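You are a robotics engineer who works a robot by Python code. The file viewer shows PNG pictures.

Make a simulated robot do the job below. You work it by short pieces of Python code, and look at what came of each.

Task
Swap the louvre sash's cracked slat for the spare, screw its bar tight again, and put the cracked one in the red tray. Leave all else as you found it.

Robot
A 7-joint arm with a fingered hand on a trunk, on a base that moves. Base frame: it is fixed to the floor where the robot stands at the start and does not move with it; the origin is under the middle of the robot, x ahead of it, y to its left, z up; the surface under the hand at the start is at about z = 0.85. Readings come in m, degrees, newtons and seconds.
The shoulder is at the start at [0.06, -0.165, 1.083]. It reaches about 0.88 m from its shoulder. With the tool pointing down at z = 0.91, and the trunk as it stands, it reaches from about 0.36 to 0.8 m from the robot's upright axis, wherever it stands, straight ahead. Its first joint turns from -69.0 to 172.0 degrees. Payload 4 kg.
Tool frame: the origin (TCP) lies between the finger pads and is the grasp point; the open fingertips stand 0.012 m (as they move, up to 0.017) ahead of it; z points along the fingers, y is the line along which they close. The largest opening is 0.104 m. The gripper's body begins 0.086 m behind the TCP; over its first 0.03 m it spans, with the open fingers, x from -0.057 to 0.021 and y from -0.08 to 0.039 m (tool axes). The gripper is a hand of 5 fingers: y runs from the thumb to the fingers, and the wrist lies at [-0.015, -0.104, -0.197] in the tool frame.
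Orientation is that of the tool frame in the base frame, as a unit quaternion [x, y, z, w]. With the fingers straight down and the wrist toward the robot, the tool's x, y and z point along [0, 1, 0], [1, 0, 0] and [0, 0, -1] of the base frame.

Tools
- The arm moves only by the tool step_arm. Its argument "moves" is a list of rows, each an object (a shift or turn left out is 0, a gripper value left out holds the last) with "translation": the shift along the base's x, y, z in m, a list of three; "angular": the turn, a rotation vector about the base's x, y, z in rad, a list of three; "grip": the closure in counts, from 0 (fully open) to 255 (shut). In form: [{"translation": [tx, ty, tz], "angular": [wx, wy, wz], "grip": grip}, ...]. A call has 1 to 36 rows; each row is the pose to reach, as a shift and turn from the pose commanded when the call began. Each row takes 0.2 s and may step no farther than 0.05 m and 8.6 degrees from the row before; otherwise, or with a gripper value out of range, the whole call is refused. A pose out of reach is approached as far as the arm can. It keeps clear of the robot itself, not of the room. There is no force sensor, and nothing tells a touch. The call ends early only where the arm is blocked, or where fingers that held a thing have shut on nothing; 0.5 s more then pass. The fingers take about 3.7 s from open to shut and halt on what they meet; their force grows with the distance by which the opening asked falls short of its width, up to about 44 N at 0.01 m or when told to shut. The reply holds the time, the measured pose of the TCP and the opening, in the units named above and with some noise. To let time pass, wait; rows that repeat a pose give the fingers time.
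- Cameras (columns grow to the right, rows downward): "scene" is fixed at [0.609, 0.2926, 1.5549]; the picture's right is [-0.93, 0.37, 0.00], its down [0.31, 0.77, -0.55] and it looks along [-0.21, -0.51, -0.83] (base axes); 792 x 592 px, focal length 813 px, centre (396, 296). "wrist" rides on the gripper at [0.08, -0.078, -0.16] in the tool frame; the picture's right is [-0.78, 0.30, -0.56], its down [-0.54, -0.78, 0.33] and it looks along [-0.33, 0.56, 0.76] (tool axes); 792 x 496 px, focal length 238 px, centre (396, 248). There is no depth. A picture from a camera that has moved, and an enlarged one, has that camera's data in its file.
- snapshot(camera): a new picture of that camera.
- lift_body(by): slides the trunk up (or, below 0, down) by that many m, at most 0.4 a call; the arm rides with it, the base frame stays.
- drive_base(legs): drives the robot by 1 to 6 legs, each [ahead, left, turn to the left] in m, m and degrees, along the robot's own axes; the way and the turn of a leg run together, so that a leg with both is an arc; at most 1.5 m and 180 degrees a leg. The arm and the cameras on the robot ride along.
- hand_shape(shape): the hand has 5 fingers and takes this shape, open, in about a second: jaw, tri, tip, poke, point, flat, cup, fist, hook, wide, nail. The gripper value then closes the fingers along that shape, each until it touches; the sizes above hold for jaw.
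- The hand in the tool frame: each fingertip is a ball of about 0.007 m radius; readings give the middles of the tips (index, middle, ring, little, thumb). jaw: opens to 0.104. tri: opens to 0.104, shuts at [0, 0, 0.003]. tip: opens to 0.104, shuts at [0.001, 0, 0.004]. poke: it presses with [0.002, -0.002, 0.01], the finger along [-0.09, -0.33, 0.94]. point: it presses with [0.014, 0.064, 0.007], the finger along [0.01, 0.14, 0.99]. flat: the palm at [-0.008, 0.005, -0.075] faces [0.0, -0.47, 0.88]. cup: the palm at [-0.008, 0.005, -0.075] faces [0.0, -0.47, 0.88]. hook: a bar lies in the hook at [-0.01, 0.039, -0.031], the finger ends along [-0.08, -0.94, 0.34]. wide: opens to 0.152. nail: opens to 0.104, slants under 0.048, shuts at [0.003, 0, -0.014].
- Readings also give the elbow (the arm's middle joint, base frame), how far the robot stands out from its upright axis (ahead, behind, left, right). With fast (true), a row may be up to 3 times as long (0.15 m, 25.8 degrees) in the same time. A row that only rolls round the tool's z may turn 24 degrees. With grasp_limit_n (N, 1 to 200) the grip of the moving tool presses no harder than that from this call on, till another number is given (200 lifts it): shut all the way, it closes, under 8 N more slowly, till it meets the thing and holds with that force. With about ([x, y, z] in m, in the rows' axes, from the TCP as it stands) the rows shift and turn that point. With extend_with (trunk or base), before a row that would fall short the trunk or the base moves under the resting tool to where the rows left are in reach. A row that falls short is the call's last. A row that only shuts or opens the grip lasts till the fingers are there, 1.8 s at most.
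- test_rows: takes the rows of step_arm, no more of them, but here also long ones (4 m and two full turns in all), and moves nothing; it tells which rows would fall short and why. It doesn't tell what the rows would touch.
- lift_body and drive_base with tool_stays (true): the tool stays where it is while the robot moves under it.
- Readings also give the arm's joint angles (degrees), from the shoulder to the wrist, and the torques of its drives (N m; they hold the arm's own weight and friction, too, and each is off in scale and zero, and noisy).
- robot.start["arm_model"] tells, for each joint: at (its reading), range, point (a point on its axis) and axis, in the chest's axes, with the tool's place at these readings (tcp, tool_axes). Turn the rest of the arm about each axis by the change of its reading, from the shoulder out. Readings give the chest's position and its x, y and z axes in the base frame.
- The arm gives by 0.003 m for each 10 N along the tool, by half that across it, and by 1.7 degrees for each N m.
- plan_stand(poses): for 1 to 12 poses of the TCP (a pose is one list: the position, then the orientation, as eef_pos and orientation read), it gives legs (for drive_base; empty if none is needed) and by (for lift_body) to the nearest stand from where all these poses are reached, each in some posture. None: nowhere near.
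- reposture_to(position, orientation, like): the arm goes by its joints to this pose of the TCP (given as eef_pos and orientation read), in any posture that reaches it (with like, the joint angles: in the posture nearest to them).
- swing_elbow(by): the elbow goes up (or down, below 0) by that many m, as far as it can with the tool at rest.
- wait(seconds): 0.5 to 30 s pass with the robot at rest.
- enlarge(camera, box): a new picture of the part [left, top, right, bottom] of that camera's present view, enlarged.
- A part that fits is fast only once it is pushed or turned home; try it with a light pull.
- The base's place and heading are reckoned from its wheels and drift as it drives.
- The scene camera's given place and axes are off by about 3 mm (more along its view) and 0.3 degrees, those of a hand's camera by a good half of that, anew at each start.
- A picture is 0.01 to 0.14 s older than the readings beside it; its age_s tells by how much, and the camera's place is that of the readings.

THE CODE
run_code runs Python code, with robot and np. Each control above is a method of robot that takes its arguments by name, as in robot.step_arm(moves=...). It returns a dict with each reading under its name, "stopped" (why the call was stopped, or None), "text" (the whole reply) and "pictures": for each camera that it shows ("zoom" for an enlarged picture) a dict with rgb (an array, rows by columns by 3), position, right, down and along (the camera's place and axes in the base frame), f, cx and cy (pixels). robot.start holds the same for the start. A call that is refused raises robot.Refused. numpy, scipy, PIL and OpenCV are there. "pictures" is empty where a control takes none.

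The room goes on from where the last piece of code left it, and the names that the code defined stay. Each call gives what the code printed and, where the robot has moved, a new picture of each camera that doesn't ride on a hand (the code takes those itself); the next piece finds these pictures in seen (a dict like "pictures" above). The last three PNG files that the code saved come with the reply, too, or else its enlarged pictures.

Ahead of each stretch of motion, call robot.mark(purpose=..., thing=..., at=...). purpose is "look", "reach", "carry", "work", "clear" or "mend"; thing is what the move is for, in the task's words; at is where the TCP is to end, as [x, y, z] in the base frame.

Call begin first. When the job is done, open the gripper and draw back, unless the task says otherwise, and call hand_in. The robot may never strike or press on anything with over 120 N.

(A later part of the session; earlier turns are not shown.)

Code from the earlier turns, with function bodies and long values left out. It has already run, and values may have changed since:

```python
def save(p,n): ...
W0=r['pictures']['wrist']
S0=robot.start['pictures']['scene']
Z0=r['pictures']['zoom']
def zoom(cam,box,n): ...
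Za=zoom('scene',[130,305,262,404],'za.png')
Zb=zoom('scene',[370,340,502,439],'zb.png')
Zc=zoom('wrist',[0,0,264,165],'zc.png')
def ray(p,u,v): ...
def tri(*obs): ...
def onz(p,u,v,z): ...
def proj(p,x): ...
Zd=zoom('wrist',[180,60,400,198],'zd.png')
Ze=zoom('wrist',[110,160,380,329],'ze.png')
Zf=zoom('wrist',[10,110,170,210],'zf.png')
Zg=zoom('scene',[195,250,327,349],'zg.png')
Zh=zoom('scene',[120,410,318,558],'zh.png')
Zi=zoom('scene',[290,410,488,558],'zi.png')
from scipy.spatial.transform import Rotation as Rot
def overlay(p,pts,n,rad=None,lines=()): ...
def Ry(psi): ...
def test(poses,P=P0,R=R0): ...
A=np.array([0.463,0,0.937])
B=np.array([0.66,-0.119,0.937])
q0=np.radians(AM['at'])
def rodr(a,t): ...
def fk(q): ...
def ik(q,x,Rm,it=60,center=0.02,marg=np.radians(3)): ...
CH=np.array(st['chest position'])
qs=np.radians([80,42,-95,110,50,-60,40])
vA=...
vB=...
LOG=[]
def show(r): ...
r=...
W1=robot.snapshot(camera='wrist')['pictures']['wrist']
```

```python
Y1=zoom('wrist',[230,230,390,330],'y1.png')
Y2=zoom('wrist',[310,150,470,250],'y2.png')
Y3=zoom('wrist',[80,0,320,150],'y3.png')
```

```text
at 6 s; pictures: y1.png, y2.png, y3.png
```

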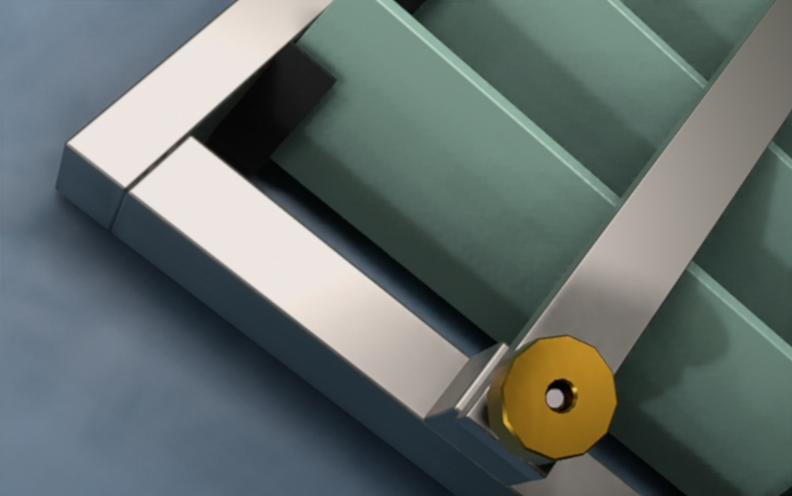

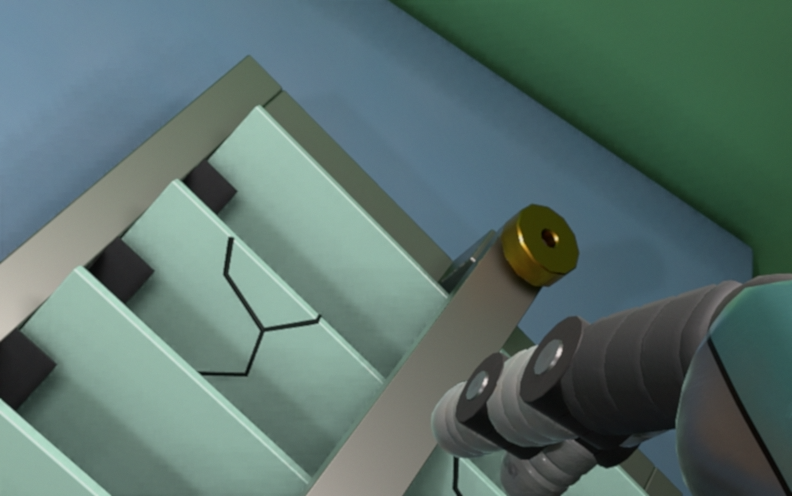

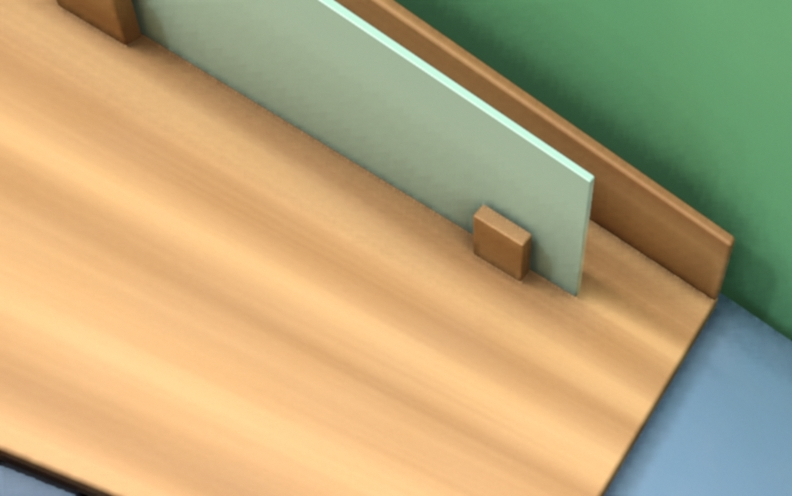

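```python
from scipy.optimize import least_squares
OBS={
'nutA':[(Zb,386,226),(Zf,261,175),(Y1,561,396)],
'nutB':[(Za,255,209),(Zd,542,236),(Y2,550,237)],
'fr_mn':[(Z0,689,105),(Ze,106,418)],
'fr_mf':[(Zg,95,81),(Ze,746,159)],
'fr_pn':[(Zi,538,490),(Zc,11,197),(Y1,66,145)],
'fr_pf':[(Zh,47,302),(Zd,380,79),(Y2,249,55)],
'crk1':[(Zh,559,59),(Zd,221,206),(Y2,262,329)],
'crk2':[(Zh,607,64),(Zd,206,248),(Y2,247,374)],
'crk3':[(Zh,520,134),(Zd,201,147),(Y2,226,273)],
'crk4':[(Zg,535,481),(Zd,369,441)],
'crk5':[(Zg,589,468),(Zd,362,481)],
'in_pn':[(Zi,460,397),(Zc,149,251),(Y1,191,136)],
'tab1':[(S0,487,184),(W0,240,484),(W1,456,443)],
'tab2':[(S0,20,258),(W0,429,192),(Y2,752,247)],
'brd':[(Zc,255,126),(W1,233,197)],
}
for k,o in OBS.items():
    w=[x for x in o if x[0]['position'][2]<1.5]
    if len(w)>1:print(k,tri(*w))
def isS(p): return abs(p['position'][2]-1.5549)<0.02 and abs(p['position'][1]-0.2926)<0.02
def corr(p,c=None):
    if p.get('corr'):return p
    c=CAL if c is None else c
    c=c[:6] if isS(p) else c[6:12]
    M=np.array([p['right'],p['down'],p['along']]).T
    M2=M@Rot.from_rotvec(c[3:]).as_matrix()
    q=dict(p);q.update(position=np.array(p['position'])+M@c[:3],right=M2[:,0],down=M2[:,1],along=M2[:,2],corr=True);return q
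def bundle():
    global CAL,PTS
    ks=list(OBS);x0=np.r_[np.zeros(12),np.concatenate([tri(*OBS[k])[0] for k in ks])]
    sig=np.r_[.003,.003,.005,[np.radians(.3)]*3,.0017,.0017,.003,[np.radians(.17)]*3]
    def res(x):
        out=[x[:12]/sig]
        for i,k in enumerate(ks):
            X=x[12+3*i:15+3*i]
            for p,u,v in OBS[k]:
                q=corr(p,x[:12]);dist=(X-q['position'])@q['along']
                s=np.hypot(1.0,0.0004*p['f']/dist if not isS(p) else 0.5)
                out.append((proj(q,X)-[u,v])/s)
        return np.concatenate(out)
    s=least_squares(res,x0,x_scale=0.001);CAL=s.x[:12];PTS={k:s.x[12+3*i:15+3*i] for i,k in enumerate(ks)}
    C=np.sqrt(np.diag(np.linalg.inv(s.jac.T@s.jac)))
    print('cal',CAL/sig,'cost',s.cost,len(s.fun)-len(s.x))
    for i,k in enumerate(ks):print(k,PTS[k],C[12+3*i:15+3*i])
bundle()
```

```text
nutA (array([0.4632, 0.0012, 0.9386]), [0.0006095061789652971, 0.0006095061789654129])
nutB (array([ 0.6623, -0.118 ,  0.9397]), [0.00039900149317946147, 0.0003990014931792583])
fr_pn (array([0.5155, 0.1069, 0.8898]), [0.0006018707450138888, 0.0006018707450136333])
fr_pf (array([ 0.7308, -0.0221,  0.8913]), [0.0006909407250190584, 0.0006909407250190191])
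crk1 (array([ 0.6145, -0.0308,  0.9011]), [0.0004390556180735673, 0.00043905561807371427])
crk2 (array([ 0.6048, -0.0324,  0.8888]), [0.0007693553303489497, 0.0007693553303491298])
crk3 (array([ 0.627 , -0.0153,  0.9053]), [0.0003810173378218883, 0.0003810173378219096])
in_pn (array([0.5233, 0.0825, 0.8901]), [0.0006376434309282849, 0.0006376434309282742])
tab1 (array([ 0.2886, -0.2486,  0.849 ]), [0.0012949497027662106, 0.0012949497027661702])
tab2 (array([ 0.7981, -0.3356,  0.8536]), [0.0015530380739416489, 0.0015530380739415357])
brd (array([0.6071, 0.1386, 0.8567]), [4.1302410733411214e-06, 4.13024107340875e-06])
cal [-0.1487  0.2614 -0.4669 -0.3961 -1.4195 -0.7363 -0.7609 -0.5111 -0.4551  0.3657 -0.3151 -0.6006] cost 7.3759800967996885 35
nutA [0.4631 0.0032 0.9394] [0.0017 0.0015 0.0021]
nutB [ 0.6627 -0.1155  0.9402] [0.0013 0.0012 0.0023]
fr_mn [ 0.395  -0.0933  0.8911] [0.002  0.0016 0.0024]
fr_mf [ 0.6109 -0.2216  0.8916] [0.0015 0.0013 0.0025]
fr_pn [0.5149 0.1091 0.8907] [0.0017 0.0016 0.0022]
fr_pf [ 0.7312 -0.0192  0.8916] [0.0012 0.0012 0.0024]
crk1 [ 0.6142 -0.0282  0.9018] [0.0014 0.0013 0.0022]
crk2 [ 0.6047 -0.0296  0.889 ] [0.0014 0.0013 0.0023]
crk3 [ 0.6268 -0.0126  0.9058] [0.0014 0.0013 0.0023]
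crk4 [ 0.566  -0.1113  0.9038] [0.0015 0.0013 0.0023]
crk5 [ 0.5566 -0.1163  0.8945] [0.0015 0.0013 0.0023]
in_pn [0.5227 0.0849 0.8907] [0.0016 0.0015 0.0022]
tab1 [ 0.2891 -0.2469  0.8499] [0.0026 0.0022 0.0036]
tab2 [ 0.7997 -0.3342  0.852 ] [0.0019 0.0022 0.0033]
brd [0.6059 0.141  0.8574] [0.0018 0.002  0.0027]
at 6 s; pictures: none, as the robot has not moved
```

```python
def ctri(*o): return tri(*[(corr(p),u,v) for p,u,v in o])
def conz(p,u,v,z): return onz(corr(p),u,v,z)
def zat(p,u,v,xy):
    o,d=ray(corr(p),u,v);t=((np.array(xy[:2])-o[:2])@d[:2])/(d[:2]@d[:2]);return o+t*d
x=conz(Zb,377,311,0.9394);print('nut front vertex',x,'bottom',zat(Zb,377,345,conz(Zb,377,317,0.9386)))
print('bar corner A +y',ctri((Zb,452,360),(Y1,472,414)))
print('post corner',ctri((Zb,434,392),(Y1,458,407)))
print('stud top',ctri((Zb,386,239),(Zf,273,192),(Y1,555,398)))
CP=np.array([0.463,0.0,1.035]);CR=Ry(-20);CG=0
def gw(w): return int(round(255*(1-w/0.104)))
def send(poses,grips=None,**kw):
    global CP,CR,CG
    rows=[]
    for i,(p,R) in enumerate(poses):
        row={'translation':(np.array(p)-CP).tolist(),'angular':(R*CR.inv()).as_rotvec().tolist()}
        if grips is not None and grips[i] is not None: row['grip']=int(grips[i]);CG=int(grips[i])
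        rows.append(row)
    r=robot.step_arm(moves=rows,**kw)
    CP,CR=np.array(poses[-1][0],float),poses[-1][1]
    show(r)
    if r['stopped'] or np.linalg.norm(np.array(r['eef_pos'])-CP)>0.004: print('!!!',r['text'])
    return r
def path(way,ds=0.03,da=7.5,ease=True,blend=0.0):
    # way: list of (pos,Rot[,ds]); returns rows' poses
    P=[CP]+[np.array(w[0],float) for w in way];Rs=[CR]+[w[1] for w in way]
    T=[0]
    for i,w in enumerate(way):
        d=w[2] if len(w)>2 else ds
        T.append(T[-1]+max(np.linalg.norm(P[i+1]-P[i])/d,np.degrees((Rs[i+1]*Rs[i].inv()).magnitude())/da,1e-3))
    def at(t):
        t=min(max(t,0),T[-1]);i=min(np.searchsorted(T,t,side='right')-1,len(way)-1);s=(t-T[i])/(T[i+1]-T[i])
        return P[i]*(1-s)+P[i+1]*s,Rot.from_rotvec((Rs[i+1]*Rs[i].inv()).as_rotvec()*s)*Rs[i]
    if ease and T[-1]>1.5:
        n=int(np.ceil(T[-1]-1));w=np.r_[0.5,np.ones(n),0.5]
    else: w=np.ones(int(np.ceil(T[-1])))
    ts=np.cumsum(w)/w.sum()*T[-1];out=[]
    for t in ts:
        p,R=at(t);b=min(blend,t,T[-1]-t)
        if b>1e-6:p=np.mean([at(t+k)[0] for k in np.linspace(-b,b,9)],0)
        out.append((p,R))
    return out
def go(way,grip=None,ds=0.03,da=7.5,blend=0.0,gfrom=0,**kw):
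    ps=path(way,ds,da,blend=blend)
    assert len(ps)<=36,len(ps)
    return send(ps,[grip if i>=gfrom else None for i in range(len(ps))],**kw)
def wsnap(n):
    p=robot.snapshot(camera='wrist')['pictures']['wrist'];save(p,n);return p
def zoomat(cam,x,w,n):
    p=robot.snapshot(camera=cam)['pictures'][cam];u,v=proj(corr(p),x);H,W=p['rgb'].shape[:2];h=w*H/W
    l=min(max(u-w/2,0),W-w);t=min(max(v-h/2,0),H-h)
    return zoom(cam,[int(l),int(t),int(l+w),int(t+h)],n)
A=np.array([0.4631,0.0025,0.939])
r=go([(A+[0,0,0.012],Ry(-75))],grip=gw(0.045))
print(r['fingertips'],r['pictures'].keys())
W2=wsnap('w2.png');X1=zoomat('wrist',A,160,'x1.png');X2=zoomat('scene',A,132,'x2.png')
```

```text
nut front vertex [0.4696 0.0151 0.9394] bottom [0.4695 0.0157 0.9298]
bar corner A +y (array([0.4593, 0.0188, 0.9242]), [0.0005175512102148297, 0.0005175512102148655])
post corner (array([0.4618, 0.0195, 0.9164]), [0.00020117284022155656, 0.00020117284022151964])
stud top (array([0.463 , 0.0033, 0.9355]), [0.0001339544198223668, 0.00016286086379881578, 9.680277290181204e-05])
t 8.6 pos [0.4628, 0.0027, 0.9504] psi -75.1 z [ 0.0015  0.0042 -1.    ] w 0.0442 stopped None
  q [123.0, 7.5, -114.7, 100.9, 105.9, -101.3, 156.5] tau [15.8, 2.12, 5.62, -3.4, -0.37, -0.84, -0.01] elbow [0.3457, -0.1933, 1.2593] chest [0.0015, -0.0001, 1.0828]
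[[0.0092, 0.0284, 0.0039], [-0.009, 0.0283, 0.0032], [-0.0249, -0.0067, -0.0543], [-0.0366, -0.0084, -0.0609], [0.0006, -0.0303, 0.0027]] dict_keys([])
at 9 s; pictures: scene, w2.png, x1.png, x2.png
```

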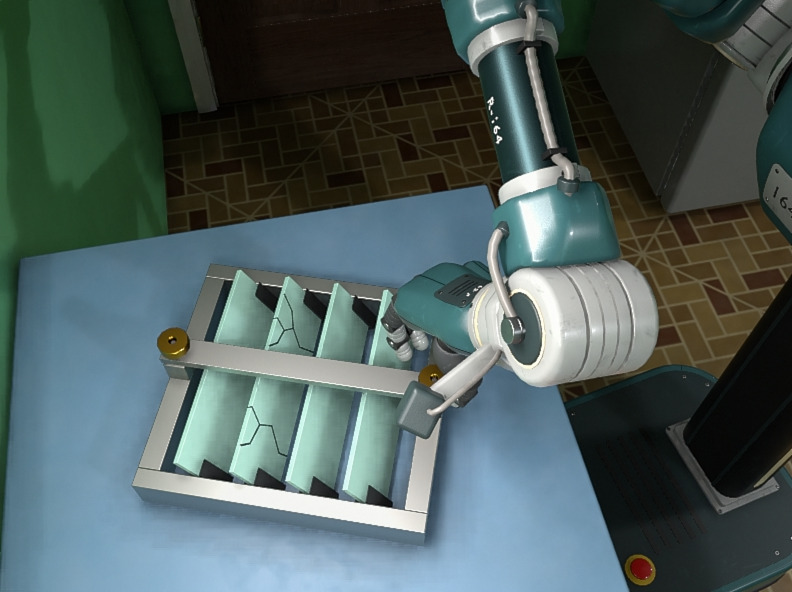

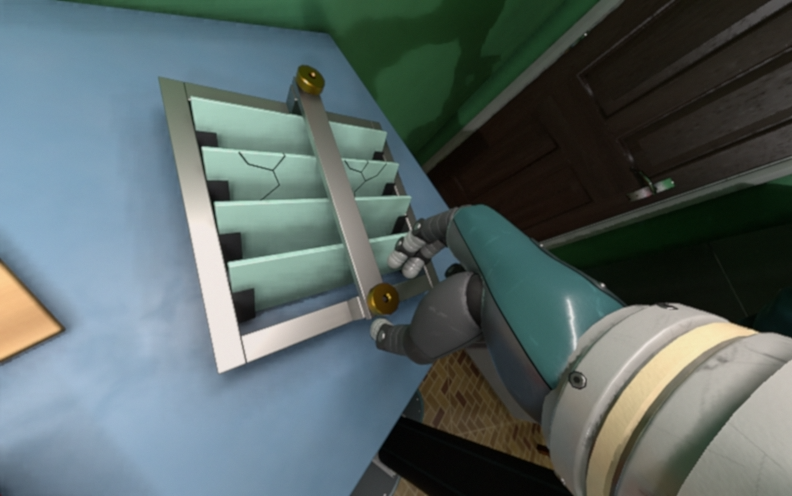

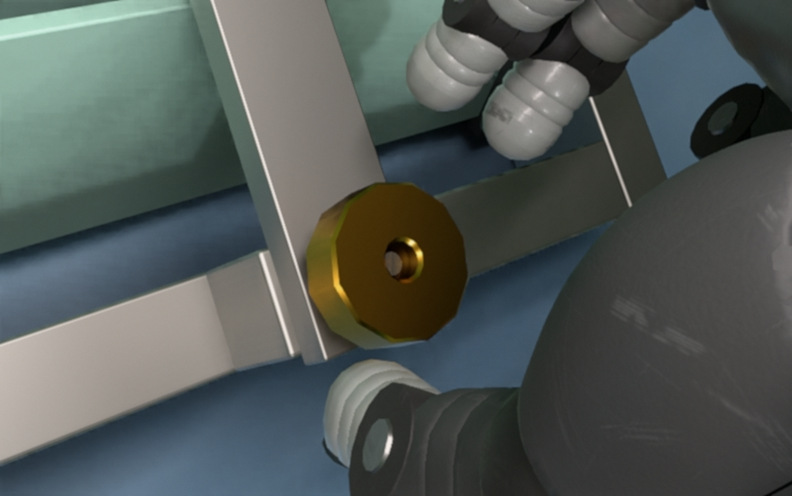

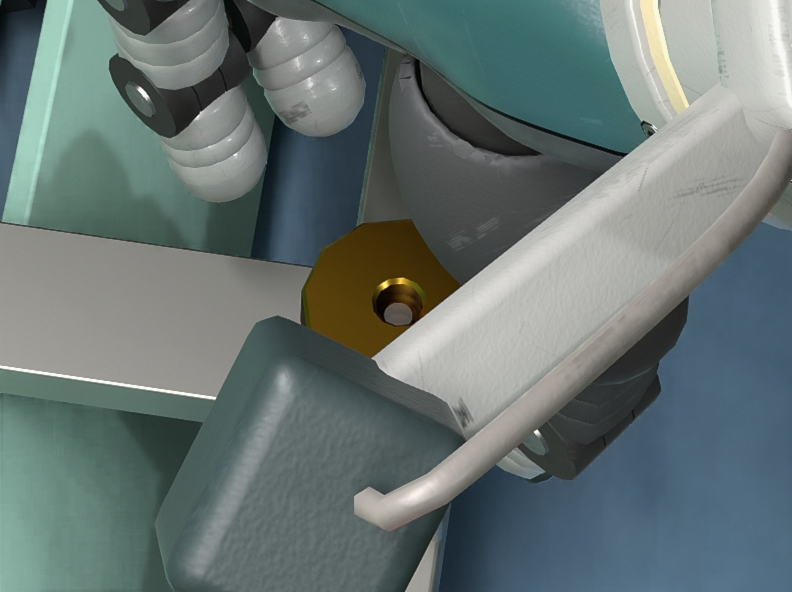

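```python
X3=zoom('wrist',[150,55,350,180],'x3.png')
X4=zoom('wrist',[190,130,420,274],'x4.png')
X5=zoom('wrist',[180,250,380,375],'x5.png')
```

```text
at 9 s; pictures: x3.png, x4.png, x5.png
```

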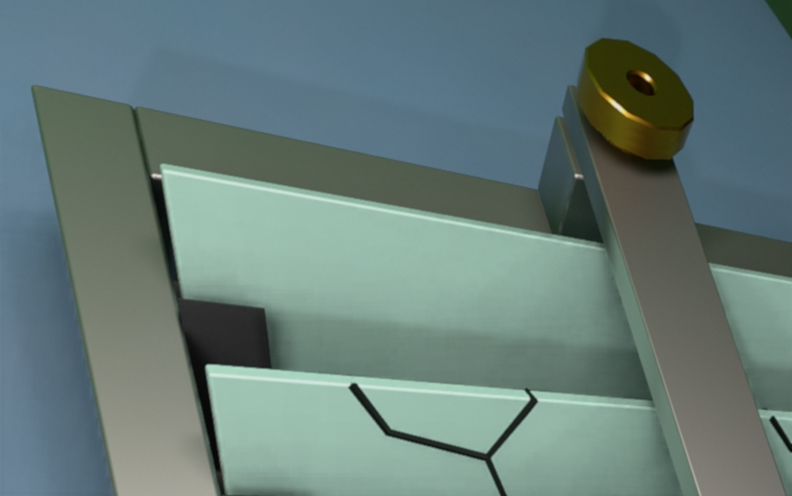

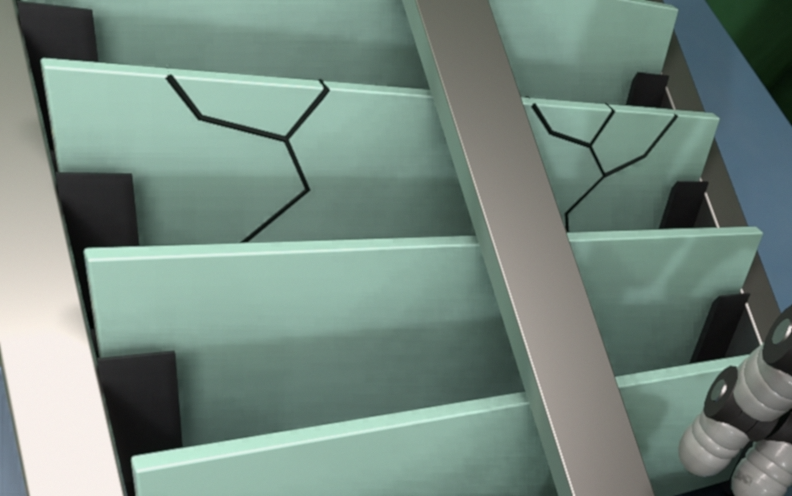

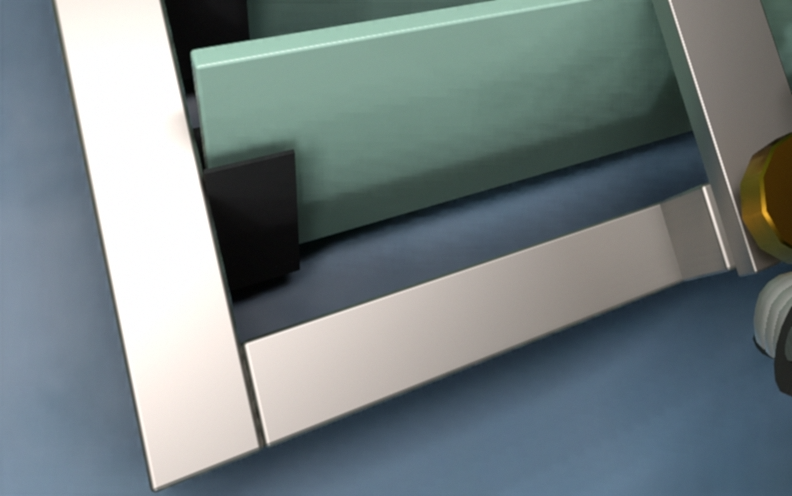

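```python
OBS['nutA'].append((X1,404,260));OBS['nutB'].append((X3,641,82));OBS['fr_pf'].append((X3,32,85));OBS['fr_pn'].append((X5,153,491))
OBS['crk1'].append((X4,286,138));OBS['crk2'].append((X4,308,189));OBS['crk3'].append((X4,199,117));OBS['crk4'].append((X4,590,145));OBS['crk5'].append((X4,604,175))
OBS['in_pn'].append((X5,245,343));OBS['tab2'].append((W2,329,33));OBS['brd'].append((W2,63,329))
OBS['studA']=[(Zb,386,239),(Zf,273,192),(Y1,555,398),(X1,391,263)]
OBS['barAp']=[(Zb,452,360),(Y1,472,414),(X1,326,360)]
bundle()
def tipsW(r):
    R=Rot.from_quat(r['orientation']);return [np.array(r['eef_pos'])+R.apply(t) for t in r['fingertips']]
overlay(corr(X1),tipsW(r),'o1.png',0.007);overlay(corr(X2),tipsW(r),'o2.png',0.007)
print(tipsW(r))
print(ctri((X1,443,76),(X2,216,154)),ctri((X1,520,123),(X2,316,88)))
```

```text
cal [-0.1709  0.254  -0.7313 -0.6655 -1.0338 -0.9056 -1.253  -0.6157 -0.8514 -0.3208 -1.0185 -0.1326] cost 15.177446422794082 67
nutA [0.4623 0.005  0.9396] [0.0003 0.0003 0.002 ]
nutB [ 0.662  -0.1143  0.9393] [0.0003 0.0004 0.0022]
fr_mn [ 0.3938 -0.0915  0.891 ] [0.0005 0.0005 0.0023]
fr_mf [ 0.61   -0.2204  0.8906] [0.0004 0.0006 0.0023]
fr_pn [0.5142 0.111  0.8909] [0.0004 0.0003 0.0021]
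fr_pf [ 0.7306 -0.0177  0.8908] [0.0004 0.0004 0.0022]
crk1 [ 0.6134 -0.0266  0.9015] [0.0003 0.0003 0.0021]
crk2 [ 0.6039 -0.028   0.8886] [0.0003 0.0003 0.0021]
crk3 [ 0.6261 -0.0109  0.9054] [0.0003 0.0003 0.0021]
crk4 [ 0.5651 -0.1098  0.9033] [0.0003 0.0004 0.0022]
crk5 [ 0.5557 -0.1148  0.8939] [0.0003 0.0004 0.0022]
in_pn [0.5219 0.0868 0.8908] [0.0004 0.0003 0.0021]
tab1 [ 0.2873 -0.2454  0.8491] [0.0012 0.0016 0.0036]
tab2 [ 0.799  -0.3335  0.8502] [0.0015 0.002  0.0029]
brd [0.6041 0.1418 0.8585] [0.0006 0.0006 0.0024]
studA [0.4622 0.0051 0.9358] [0.0003 0.0003 0.002 ]
barAp [0.4584 0.0211 0.9245] [0.0004 0.0005 0.0023]
[array([ 0.479 , -0.0223,  0.9464]), array([ 0.4614, -0.0269,  0.9471]), array([0.4369, 0.0025, 1.0047]), array([0.4252, 0.0011, 1.0112]), array([0.4556, 0.0321, 0.9478])]
(array([ 0.4784, -0.0238,  0.9452]), [0.00038110840430957303, 0.0003811084043096973]) (array([ 0.4616, -0.0277,  0.9471]), [0.00010302224423803696, 0.00010302224423807579])
at 9 s; pictures: o1.png, o2.png
```

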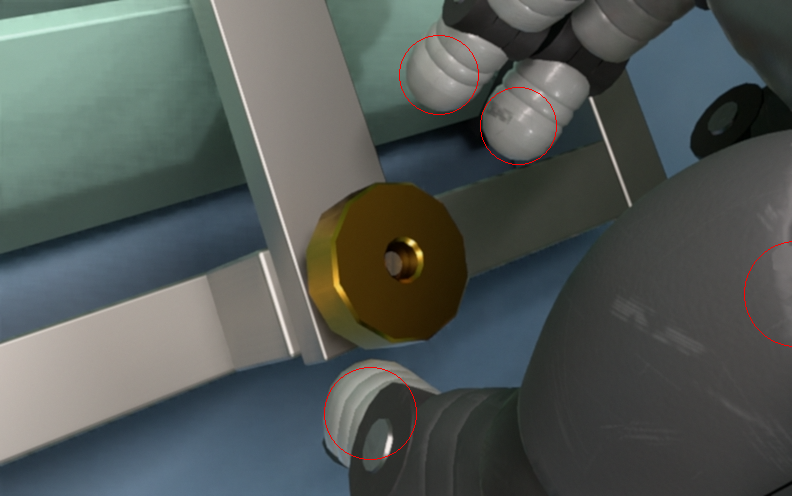

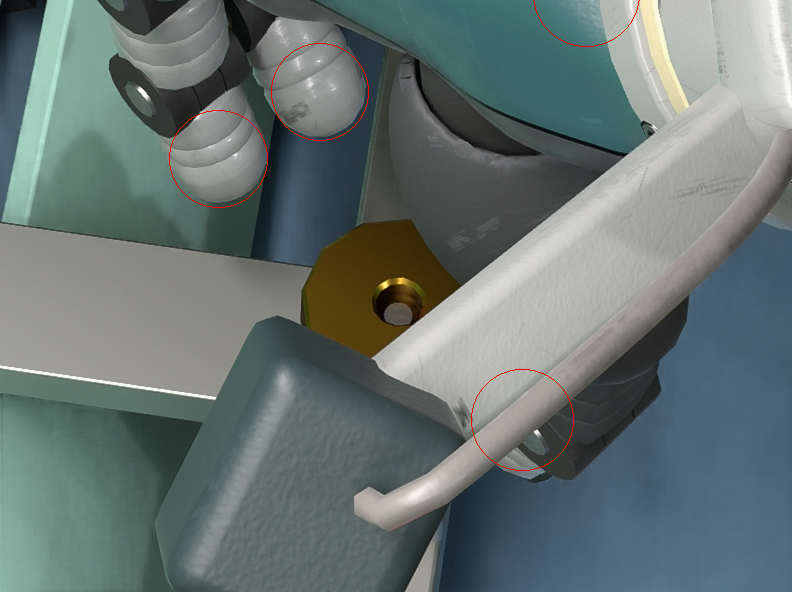

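```python
A=np.array([0.4623,0.005,0.9396]);B=np.array([0.662,-0.1143,0.9393])
GA=np.array([A[0],A[1],0.9385])
r=go([(GA,Ry(-75))],ds=0.007)
r=send([(CP,CR)],[255],grasp_limit_n=20);print(r['fingertips'])
X1=zoomat('wrist',A,132,'x1.png')
robot.mark(purpose='work',thing='near nut of the bar',at=GA.tolist())
r=go([(GA,Ry(-30))],da=15);print(r['fingertips'])
X2=zoomat('wrist',A,132,'x2.png');X3=zoomat('scene',A,132,'x3.png')
```

```text
t 9.6 pos [0.4619, 0.0066, 0.9384] psi -74.9 z [-0.0005  0.004  -1.    ] w 0.0442 stopped None
  q [121.8, 6.9, -115.1, 101.2, 105.1, -100.4, 157.6] tau [16.04, 2.95, 5.61, -2.67, -0.39, -0.73, 0.09] elbow [0.3518, -0.1873, 1.2568] chest [0.0016, -0.0, 1.0828]
t 11.6 pos [0.4619, 0.0061, 0.9386] psi -74.9 z [-0.0005  0.004  -1.    ] w 0.021 stopped None
  q [121.8, 6.9, -115.2, 101.2, 105.1, -100.5, 157.7] tau [16.12, 1.65, 6.17, -3.3, -0.32, -0.58, 0.06] elbow [0.3518, -0.1873, 1.2568] chest [0.0015, -0.0003, 1.0828]
[[0.0095, 0.0175, 0.0036], [-0.009, 0.0164, 0.0031], [-0.0249, -0.0081, -0.0612], [-0.0359, -0.0078, -0.0674], [0.0008, -0.0173, 0.0023]]
t 13.0 pos [0.4621, 0.0061, 0.9389] psi -29.9 z [ 0.0045  0.0003 -1.    ] w 0.0199 stopped None
  q [124.6, 17.0, -114.2, 118.7, 82.9, -85.8, 127.4] tau [15.59, 1.1, 7.25, -3.77, -1.11, -0.41, 0.11] elbow [0.337, -0.2482, 1.263] chest [0.0014, -0.0017, 1.0824]
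[[0.008, 0.016, 0.0041], [-0.0098, 0.0157, 0.0027], [-0.0252, -0.0054, -0.0661], [-0.037, -0.0068, -0.0692], [0.0003, -0.0176, 0.0024]]
at 13 s; pictures: scene, x1.png, x2.png, x3.png
```

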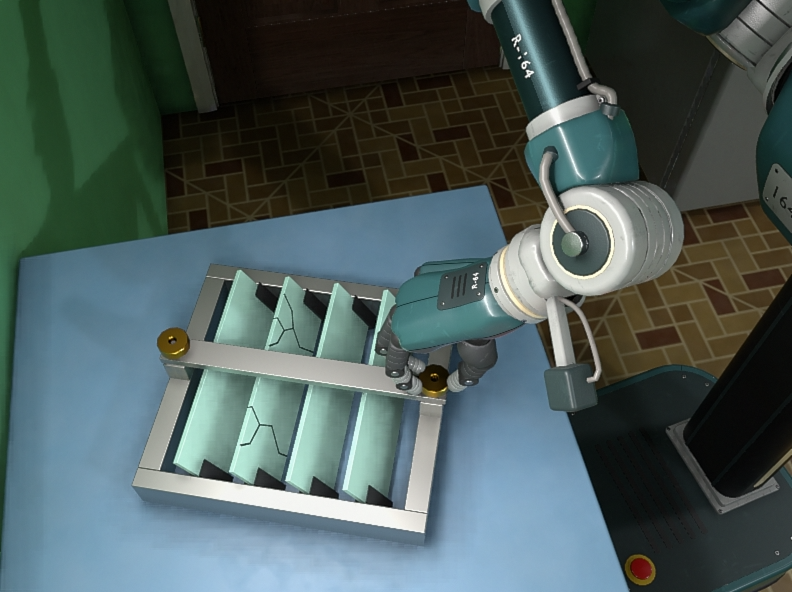

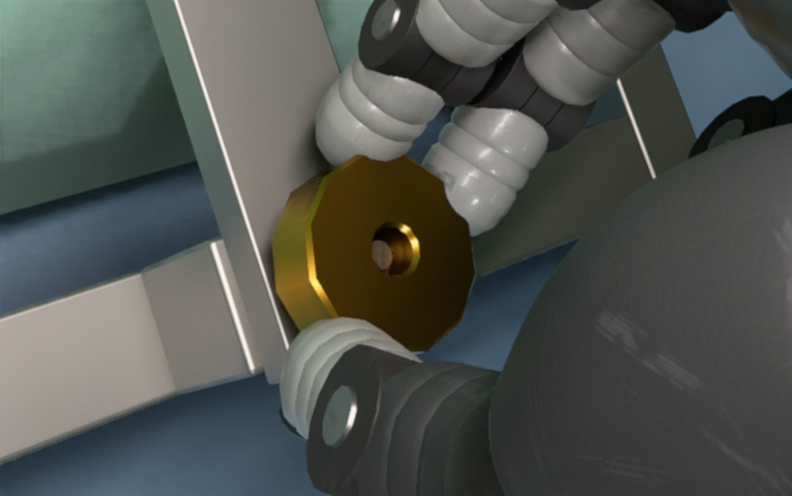

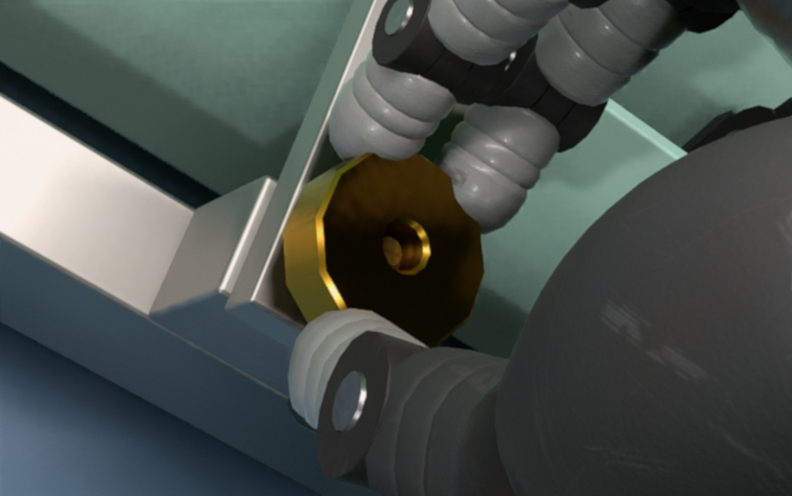

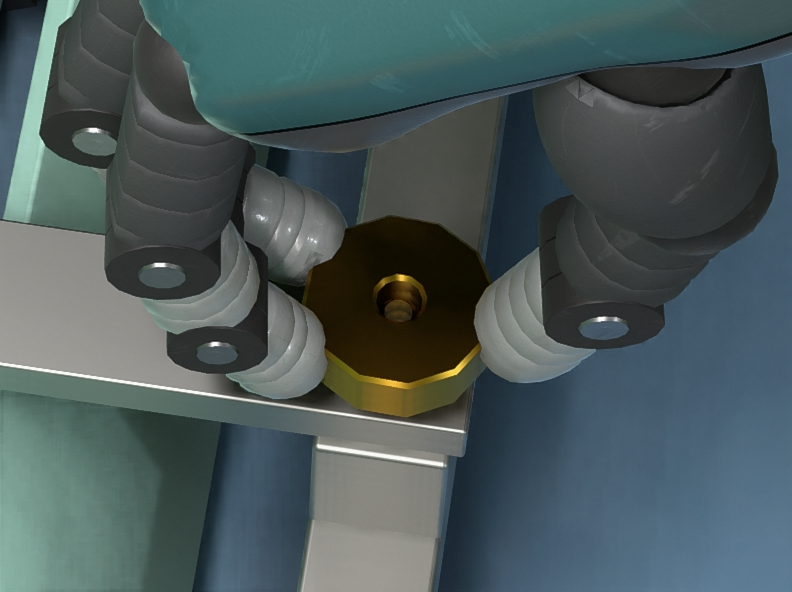

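```python
r=go([(GA+[0,0,0.0007],Ry(60))],da=20);print(r['fingertips'])
W3=wsnap('w3.png');X2=zoomat('wrist',A,132,'x2.png');X3=zoom('scene',[370,340,502,439],'x3.png')
```

```text
t 14.5 pos [0.4634, 0.0044, 0.939] psi 60.2 z [ 0.0019 -0.0005 -1.    ] w 0.0201 stopped None
  q [118.0, 42.2, -113.0, 118.7, 96.8, -41.4, 15.5] tau [15.65, -1.26, 9.11, -3.39, -0.24, 1.61, 0.02] elbow [0.2966, -0.3796, 1.2002] chest [0.0027, -0.0022, 1.0828]
[[0.008, 0.016, 0.0041], [-0.0098, 0.0157, 0.0027], [-0.0252, -0.0054, -0.0661], [-0.037, -0.0068, -0.0692], [0.0004, -0.0177, 0.0025]]
at 15 s; pictures: scene, w3.png, x2.png, x3.png
```

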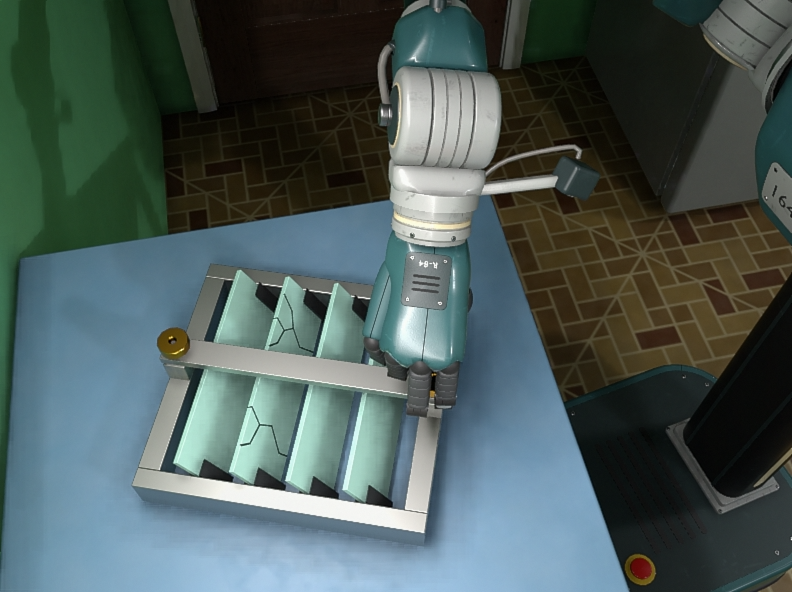

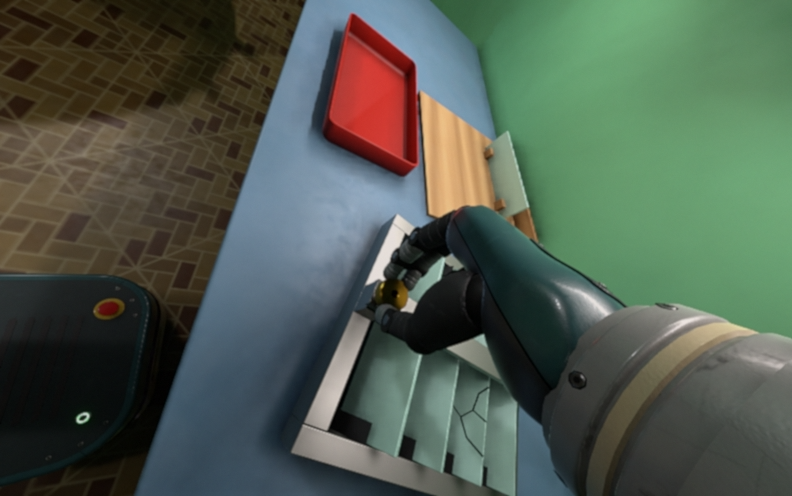

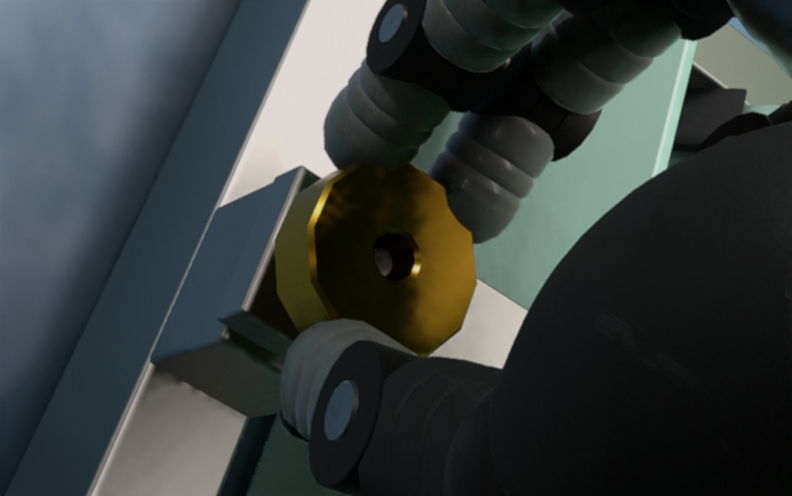

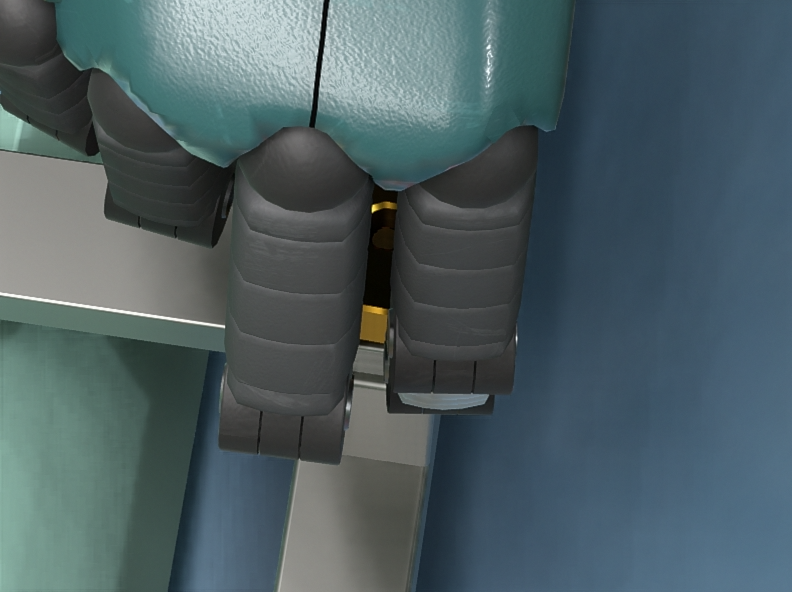

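```python
K1=zoom('wrist',[400,110,600,235],'k1.png');K2=zoom('wrist',[240,5,530,186],'k2.png');K3=zoom('wrist',[270,330,530,493],'k3.png')
r=go([(GA+[0,0,0.0015],Ry(165))],da=20);print(r['fingertips'])
W4=wsnap('w4.png');X2=zoomat('wrist',A,132,'x2.png');X3=zoom('scene',[370,340,502,439],'x3.png')
```

```text
t 16.3 pos [0.4617, 0.0053, 0.9387] psi 164.6 z [ 0.0015  0.0112 -0.9999] w 0.0197 stopped None
  q [97.1, 21.6, -91.5, 80.4, 132.5, -100.8, -101.7] tau [19.19, -0.93, 9.11, -0.4, 1.13, 0.45, -0.07] elbow [0.3828, -0.2714, 1.1213] chest [0.0026, -0.001, 1.0835]
[[0.008, 0.016, 0.0041], [-0.0095, 0.0166, 0.0036], [-0.0252, -0.0054, -0.0661], [-0.037, -0.0068, -0.0692], [0.0004, -0.0183, 0.0022]]
at 16 s; pictures: scene, w4.png, x2.png, x3.png
```

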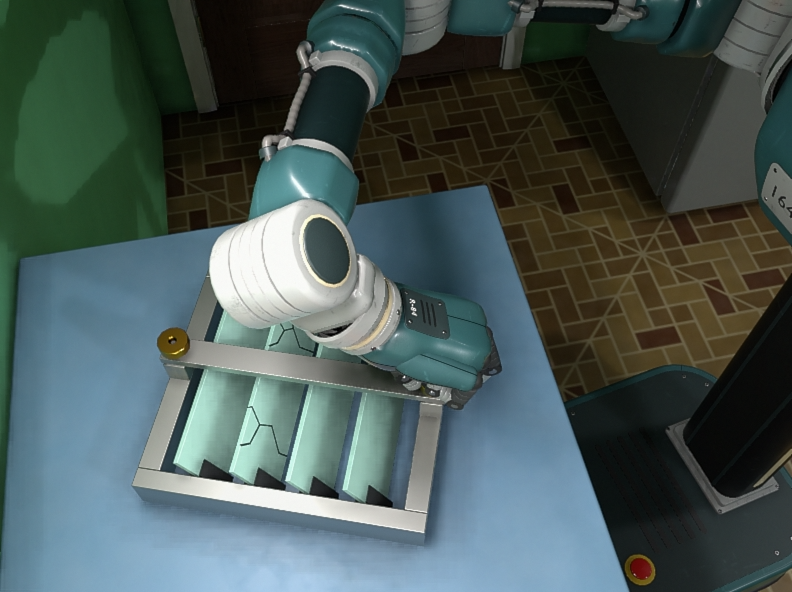

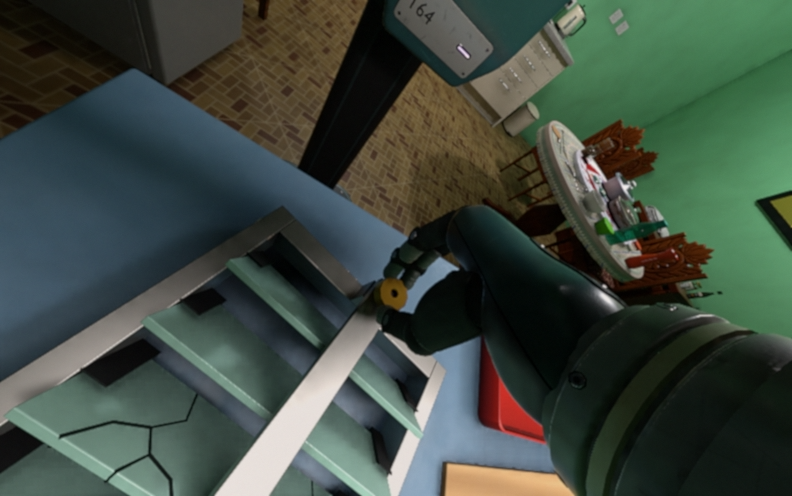

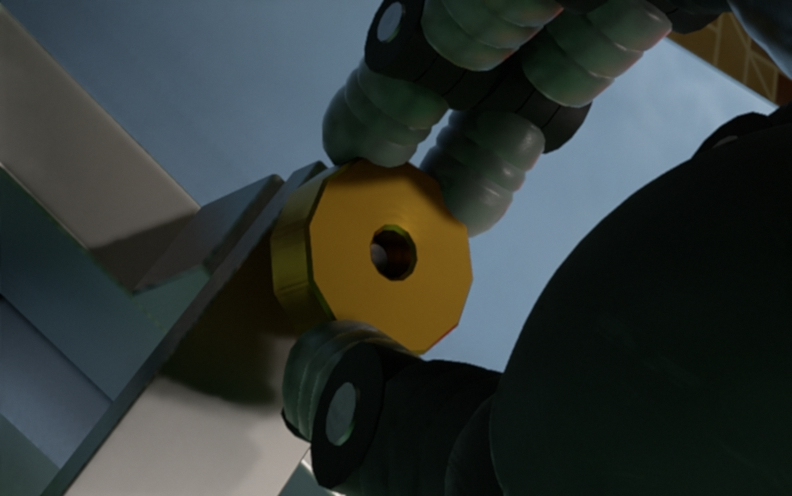

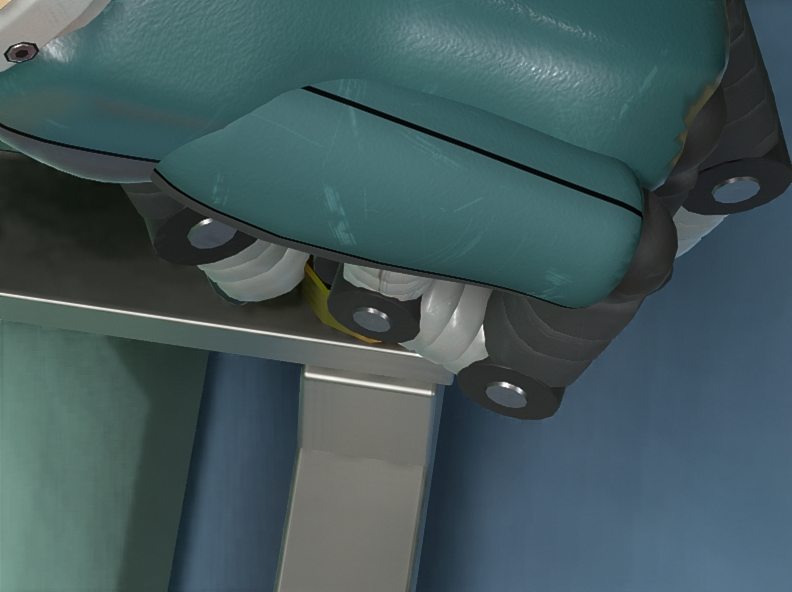

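```python
C1=zoom('wrist',[0,300,240,450],'c1.png');C2=zoom('wrist',[300,350,530,494],'c2.png');C3=zoom('wrist',[130,195,350,333],'c3.png')
def back(G,psi,w=0.036):
    ps=path([(G,Ry((psi+psi_now())/2)),(G,Ry(psi))],da=22)
    return send([(CP,CR)]+ps,[gw(w)]+[None]*len(ps))
def psi_now():
    y=CR.apply([0,1,0]);return np.degrees(np.arctan2(y[1],y[0]))
r=back(GA+[0,0,0.0005],-75)
X3=zoom('scene',[370,340,502,439],'x3.png');save(C1,'c1.png');save(C2,'c2.png')
```

```text
t 20.4 pos [0.4618, 0.0043, 0.939] psi -75.1 z [ 0.0017  0.0022 -1.    ] w 0.0372 stopped None
  q [123.2, 6.3, -116.5, 101.3, 106.2, -99.2, 157.3] tau [15.43, 2.17, 5.41, -3.47, -0.27, -0.86, 0.11] elbow [0.3499, -0.1869, 1.2624] chest [0.0035, -0.0007, 1.0832]
at 20 s; pictures: scene, x3.png, c1.png, c2.png
```

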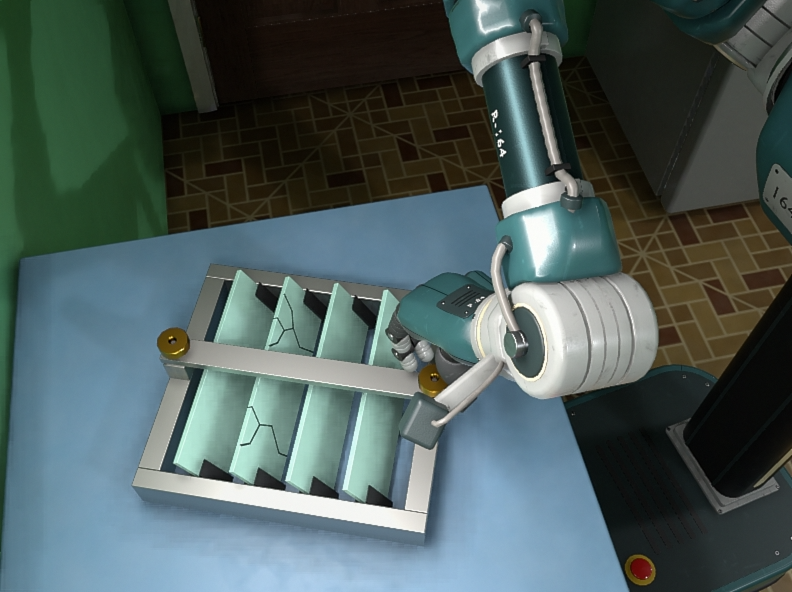

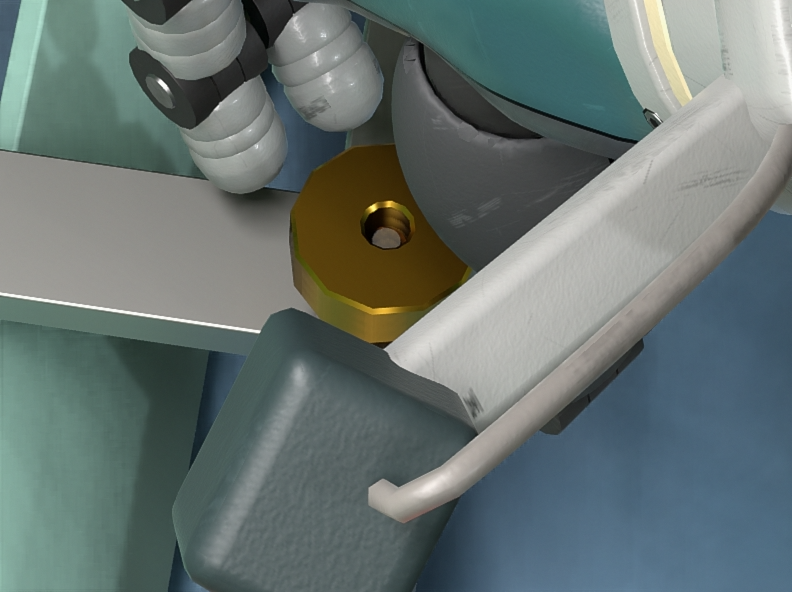

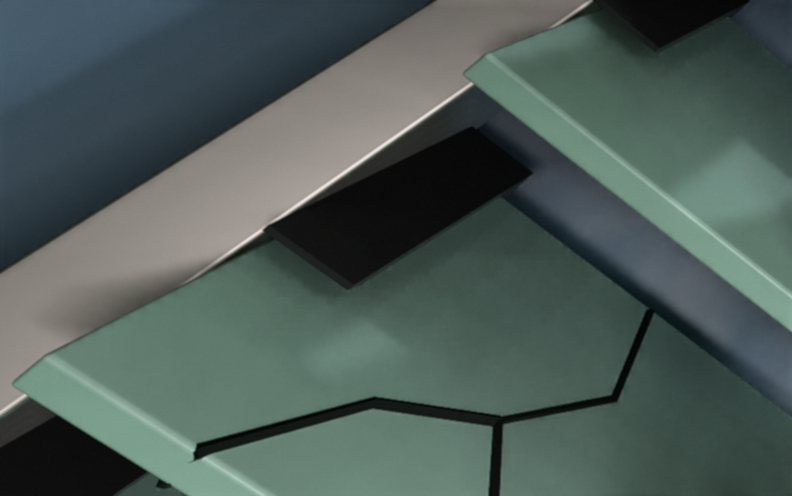

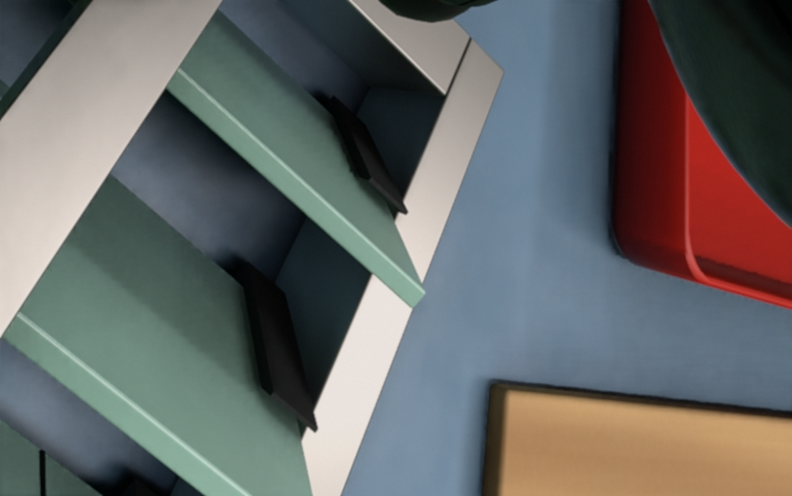

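```python
def stroke(G,psi,lim=20,da=22):
    p0=CP.copy();ps=path([((p0+G)/2,Ry((psi+psi_now())/2)),(G,Ry(psi))],da=da)
    r=send([(CP,CR)]+ps,[255]+[None]*len(ps),grasp_limit_n=lim);print(r['fingertips']);return r
r=stroke(GA+[0,0,0.003],165,lim=15)
X2=zoomat('wrist',A,132,'x2.png');X3=zoom('scene',[370,340,502,439],'x3.png')
```

```text
t 24.5 pos [0.4633, 0.0053, 0.9396] psi 165.0 z [-0.0045  0.0092 -0.9999] w 0.0183 stopped None
  q [96.4, 21.4, -90.2, 80.1, 132.1, -101.9, -101.3] tau [19.44, -1.12, 8.79, -0.1, 1.4, 0.09, -0.05] elbow [0.3833, -0.2723, 1.1178] chest [0.0038, -0.002, 1.0834]
[[0.0091, 0.0161, 0.0045], [-0.0084, 0.0143, 0.0026], [-0.025, -0.0048, -0.0657], [-0.0359, -0.0052, -0.0712], [0.002, -0.0194, 0.0028]]
at 24 s; pictures: scene, x2.png, x3.png
```

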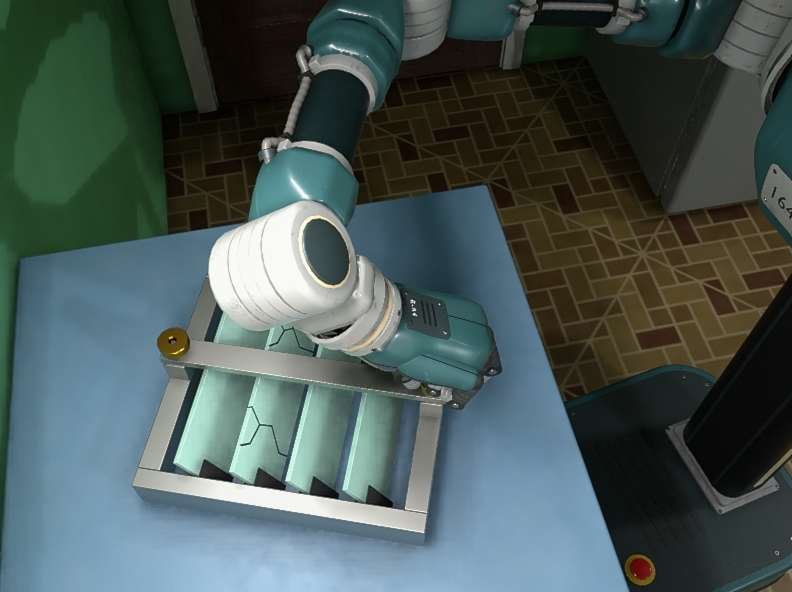

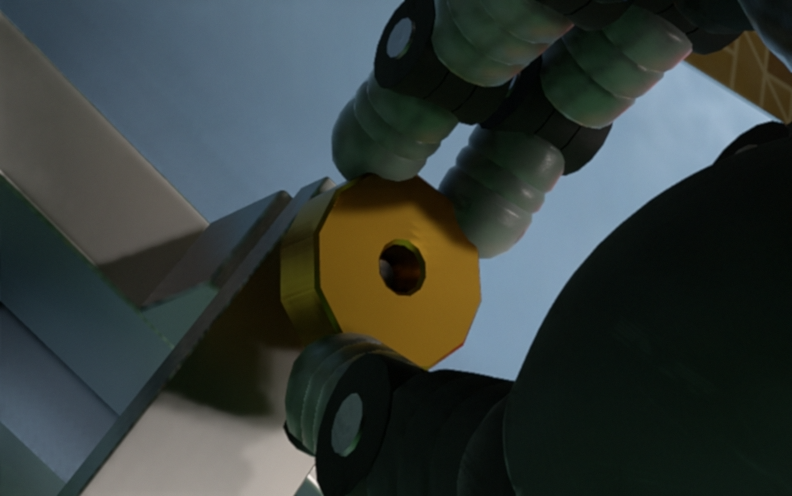

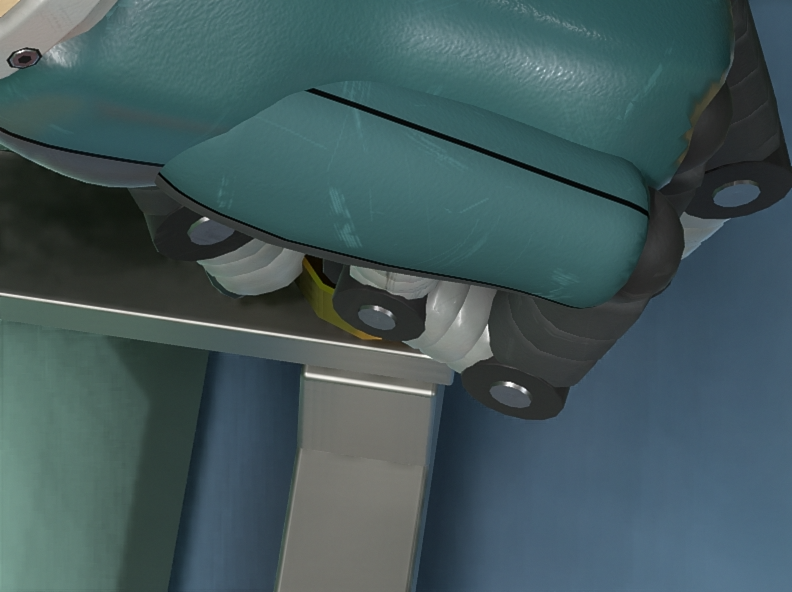

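```python
r=back(GA+[0,0,0.0013],-75)
X4=zoom('scene',[370,340,502,439],'x4.png')
r=stroke(GA+[0,0,0.004],165,lim=15)
X2=zoomat('wrist',A,132,'x2.png');X3=zoom('scene',[370,340,502,439],'x3.png')
```

```text
t 28.6 pos [0.4625, 0.0049, 0.9389] psi -75.1 z [ 0.0003 -0.002  -1.    ] w 0.0375 stopped None
  q [124.7, 5.5, -118.0, 101.0, 107.5, -97.8, 156.7] tau [16.09, 2.19, 5.44, -3.18, -0.43, -0.7, -0.01] elbow [0.3427, -0.1826, 1.2694] chest [0.003, -0.0011, 1.0848]
t 32.7 pos [0.463, 0.005, 0.9417] psi 164.7 z [-0.0041  0.012  -0.9999] w 0.0216 stopped None
  q [95.6, 21.4, -88.5, 80.0, 131.3, -102.6, -100.5] tau [20.33, -1.5, 9.93, 0.03, 1.77, 0.17, -0.03] elbow [0.3819, -0.2706, 1.1135] chest [0.0039, -0.002, 1.0798]
[[0.0079, 0.0173, 0.003], [-0.0087, 0.0152, 0.0039], [-0.025, -0.0045, -0.0662], [-0.0367, -0.0069, -0.0709], [0.0022, -0.0178, 0.0019]]
at 33 s; pictures: scene, x4.png, x2.png, x3.png
```

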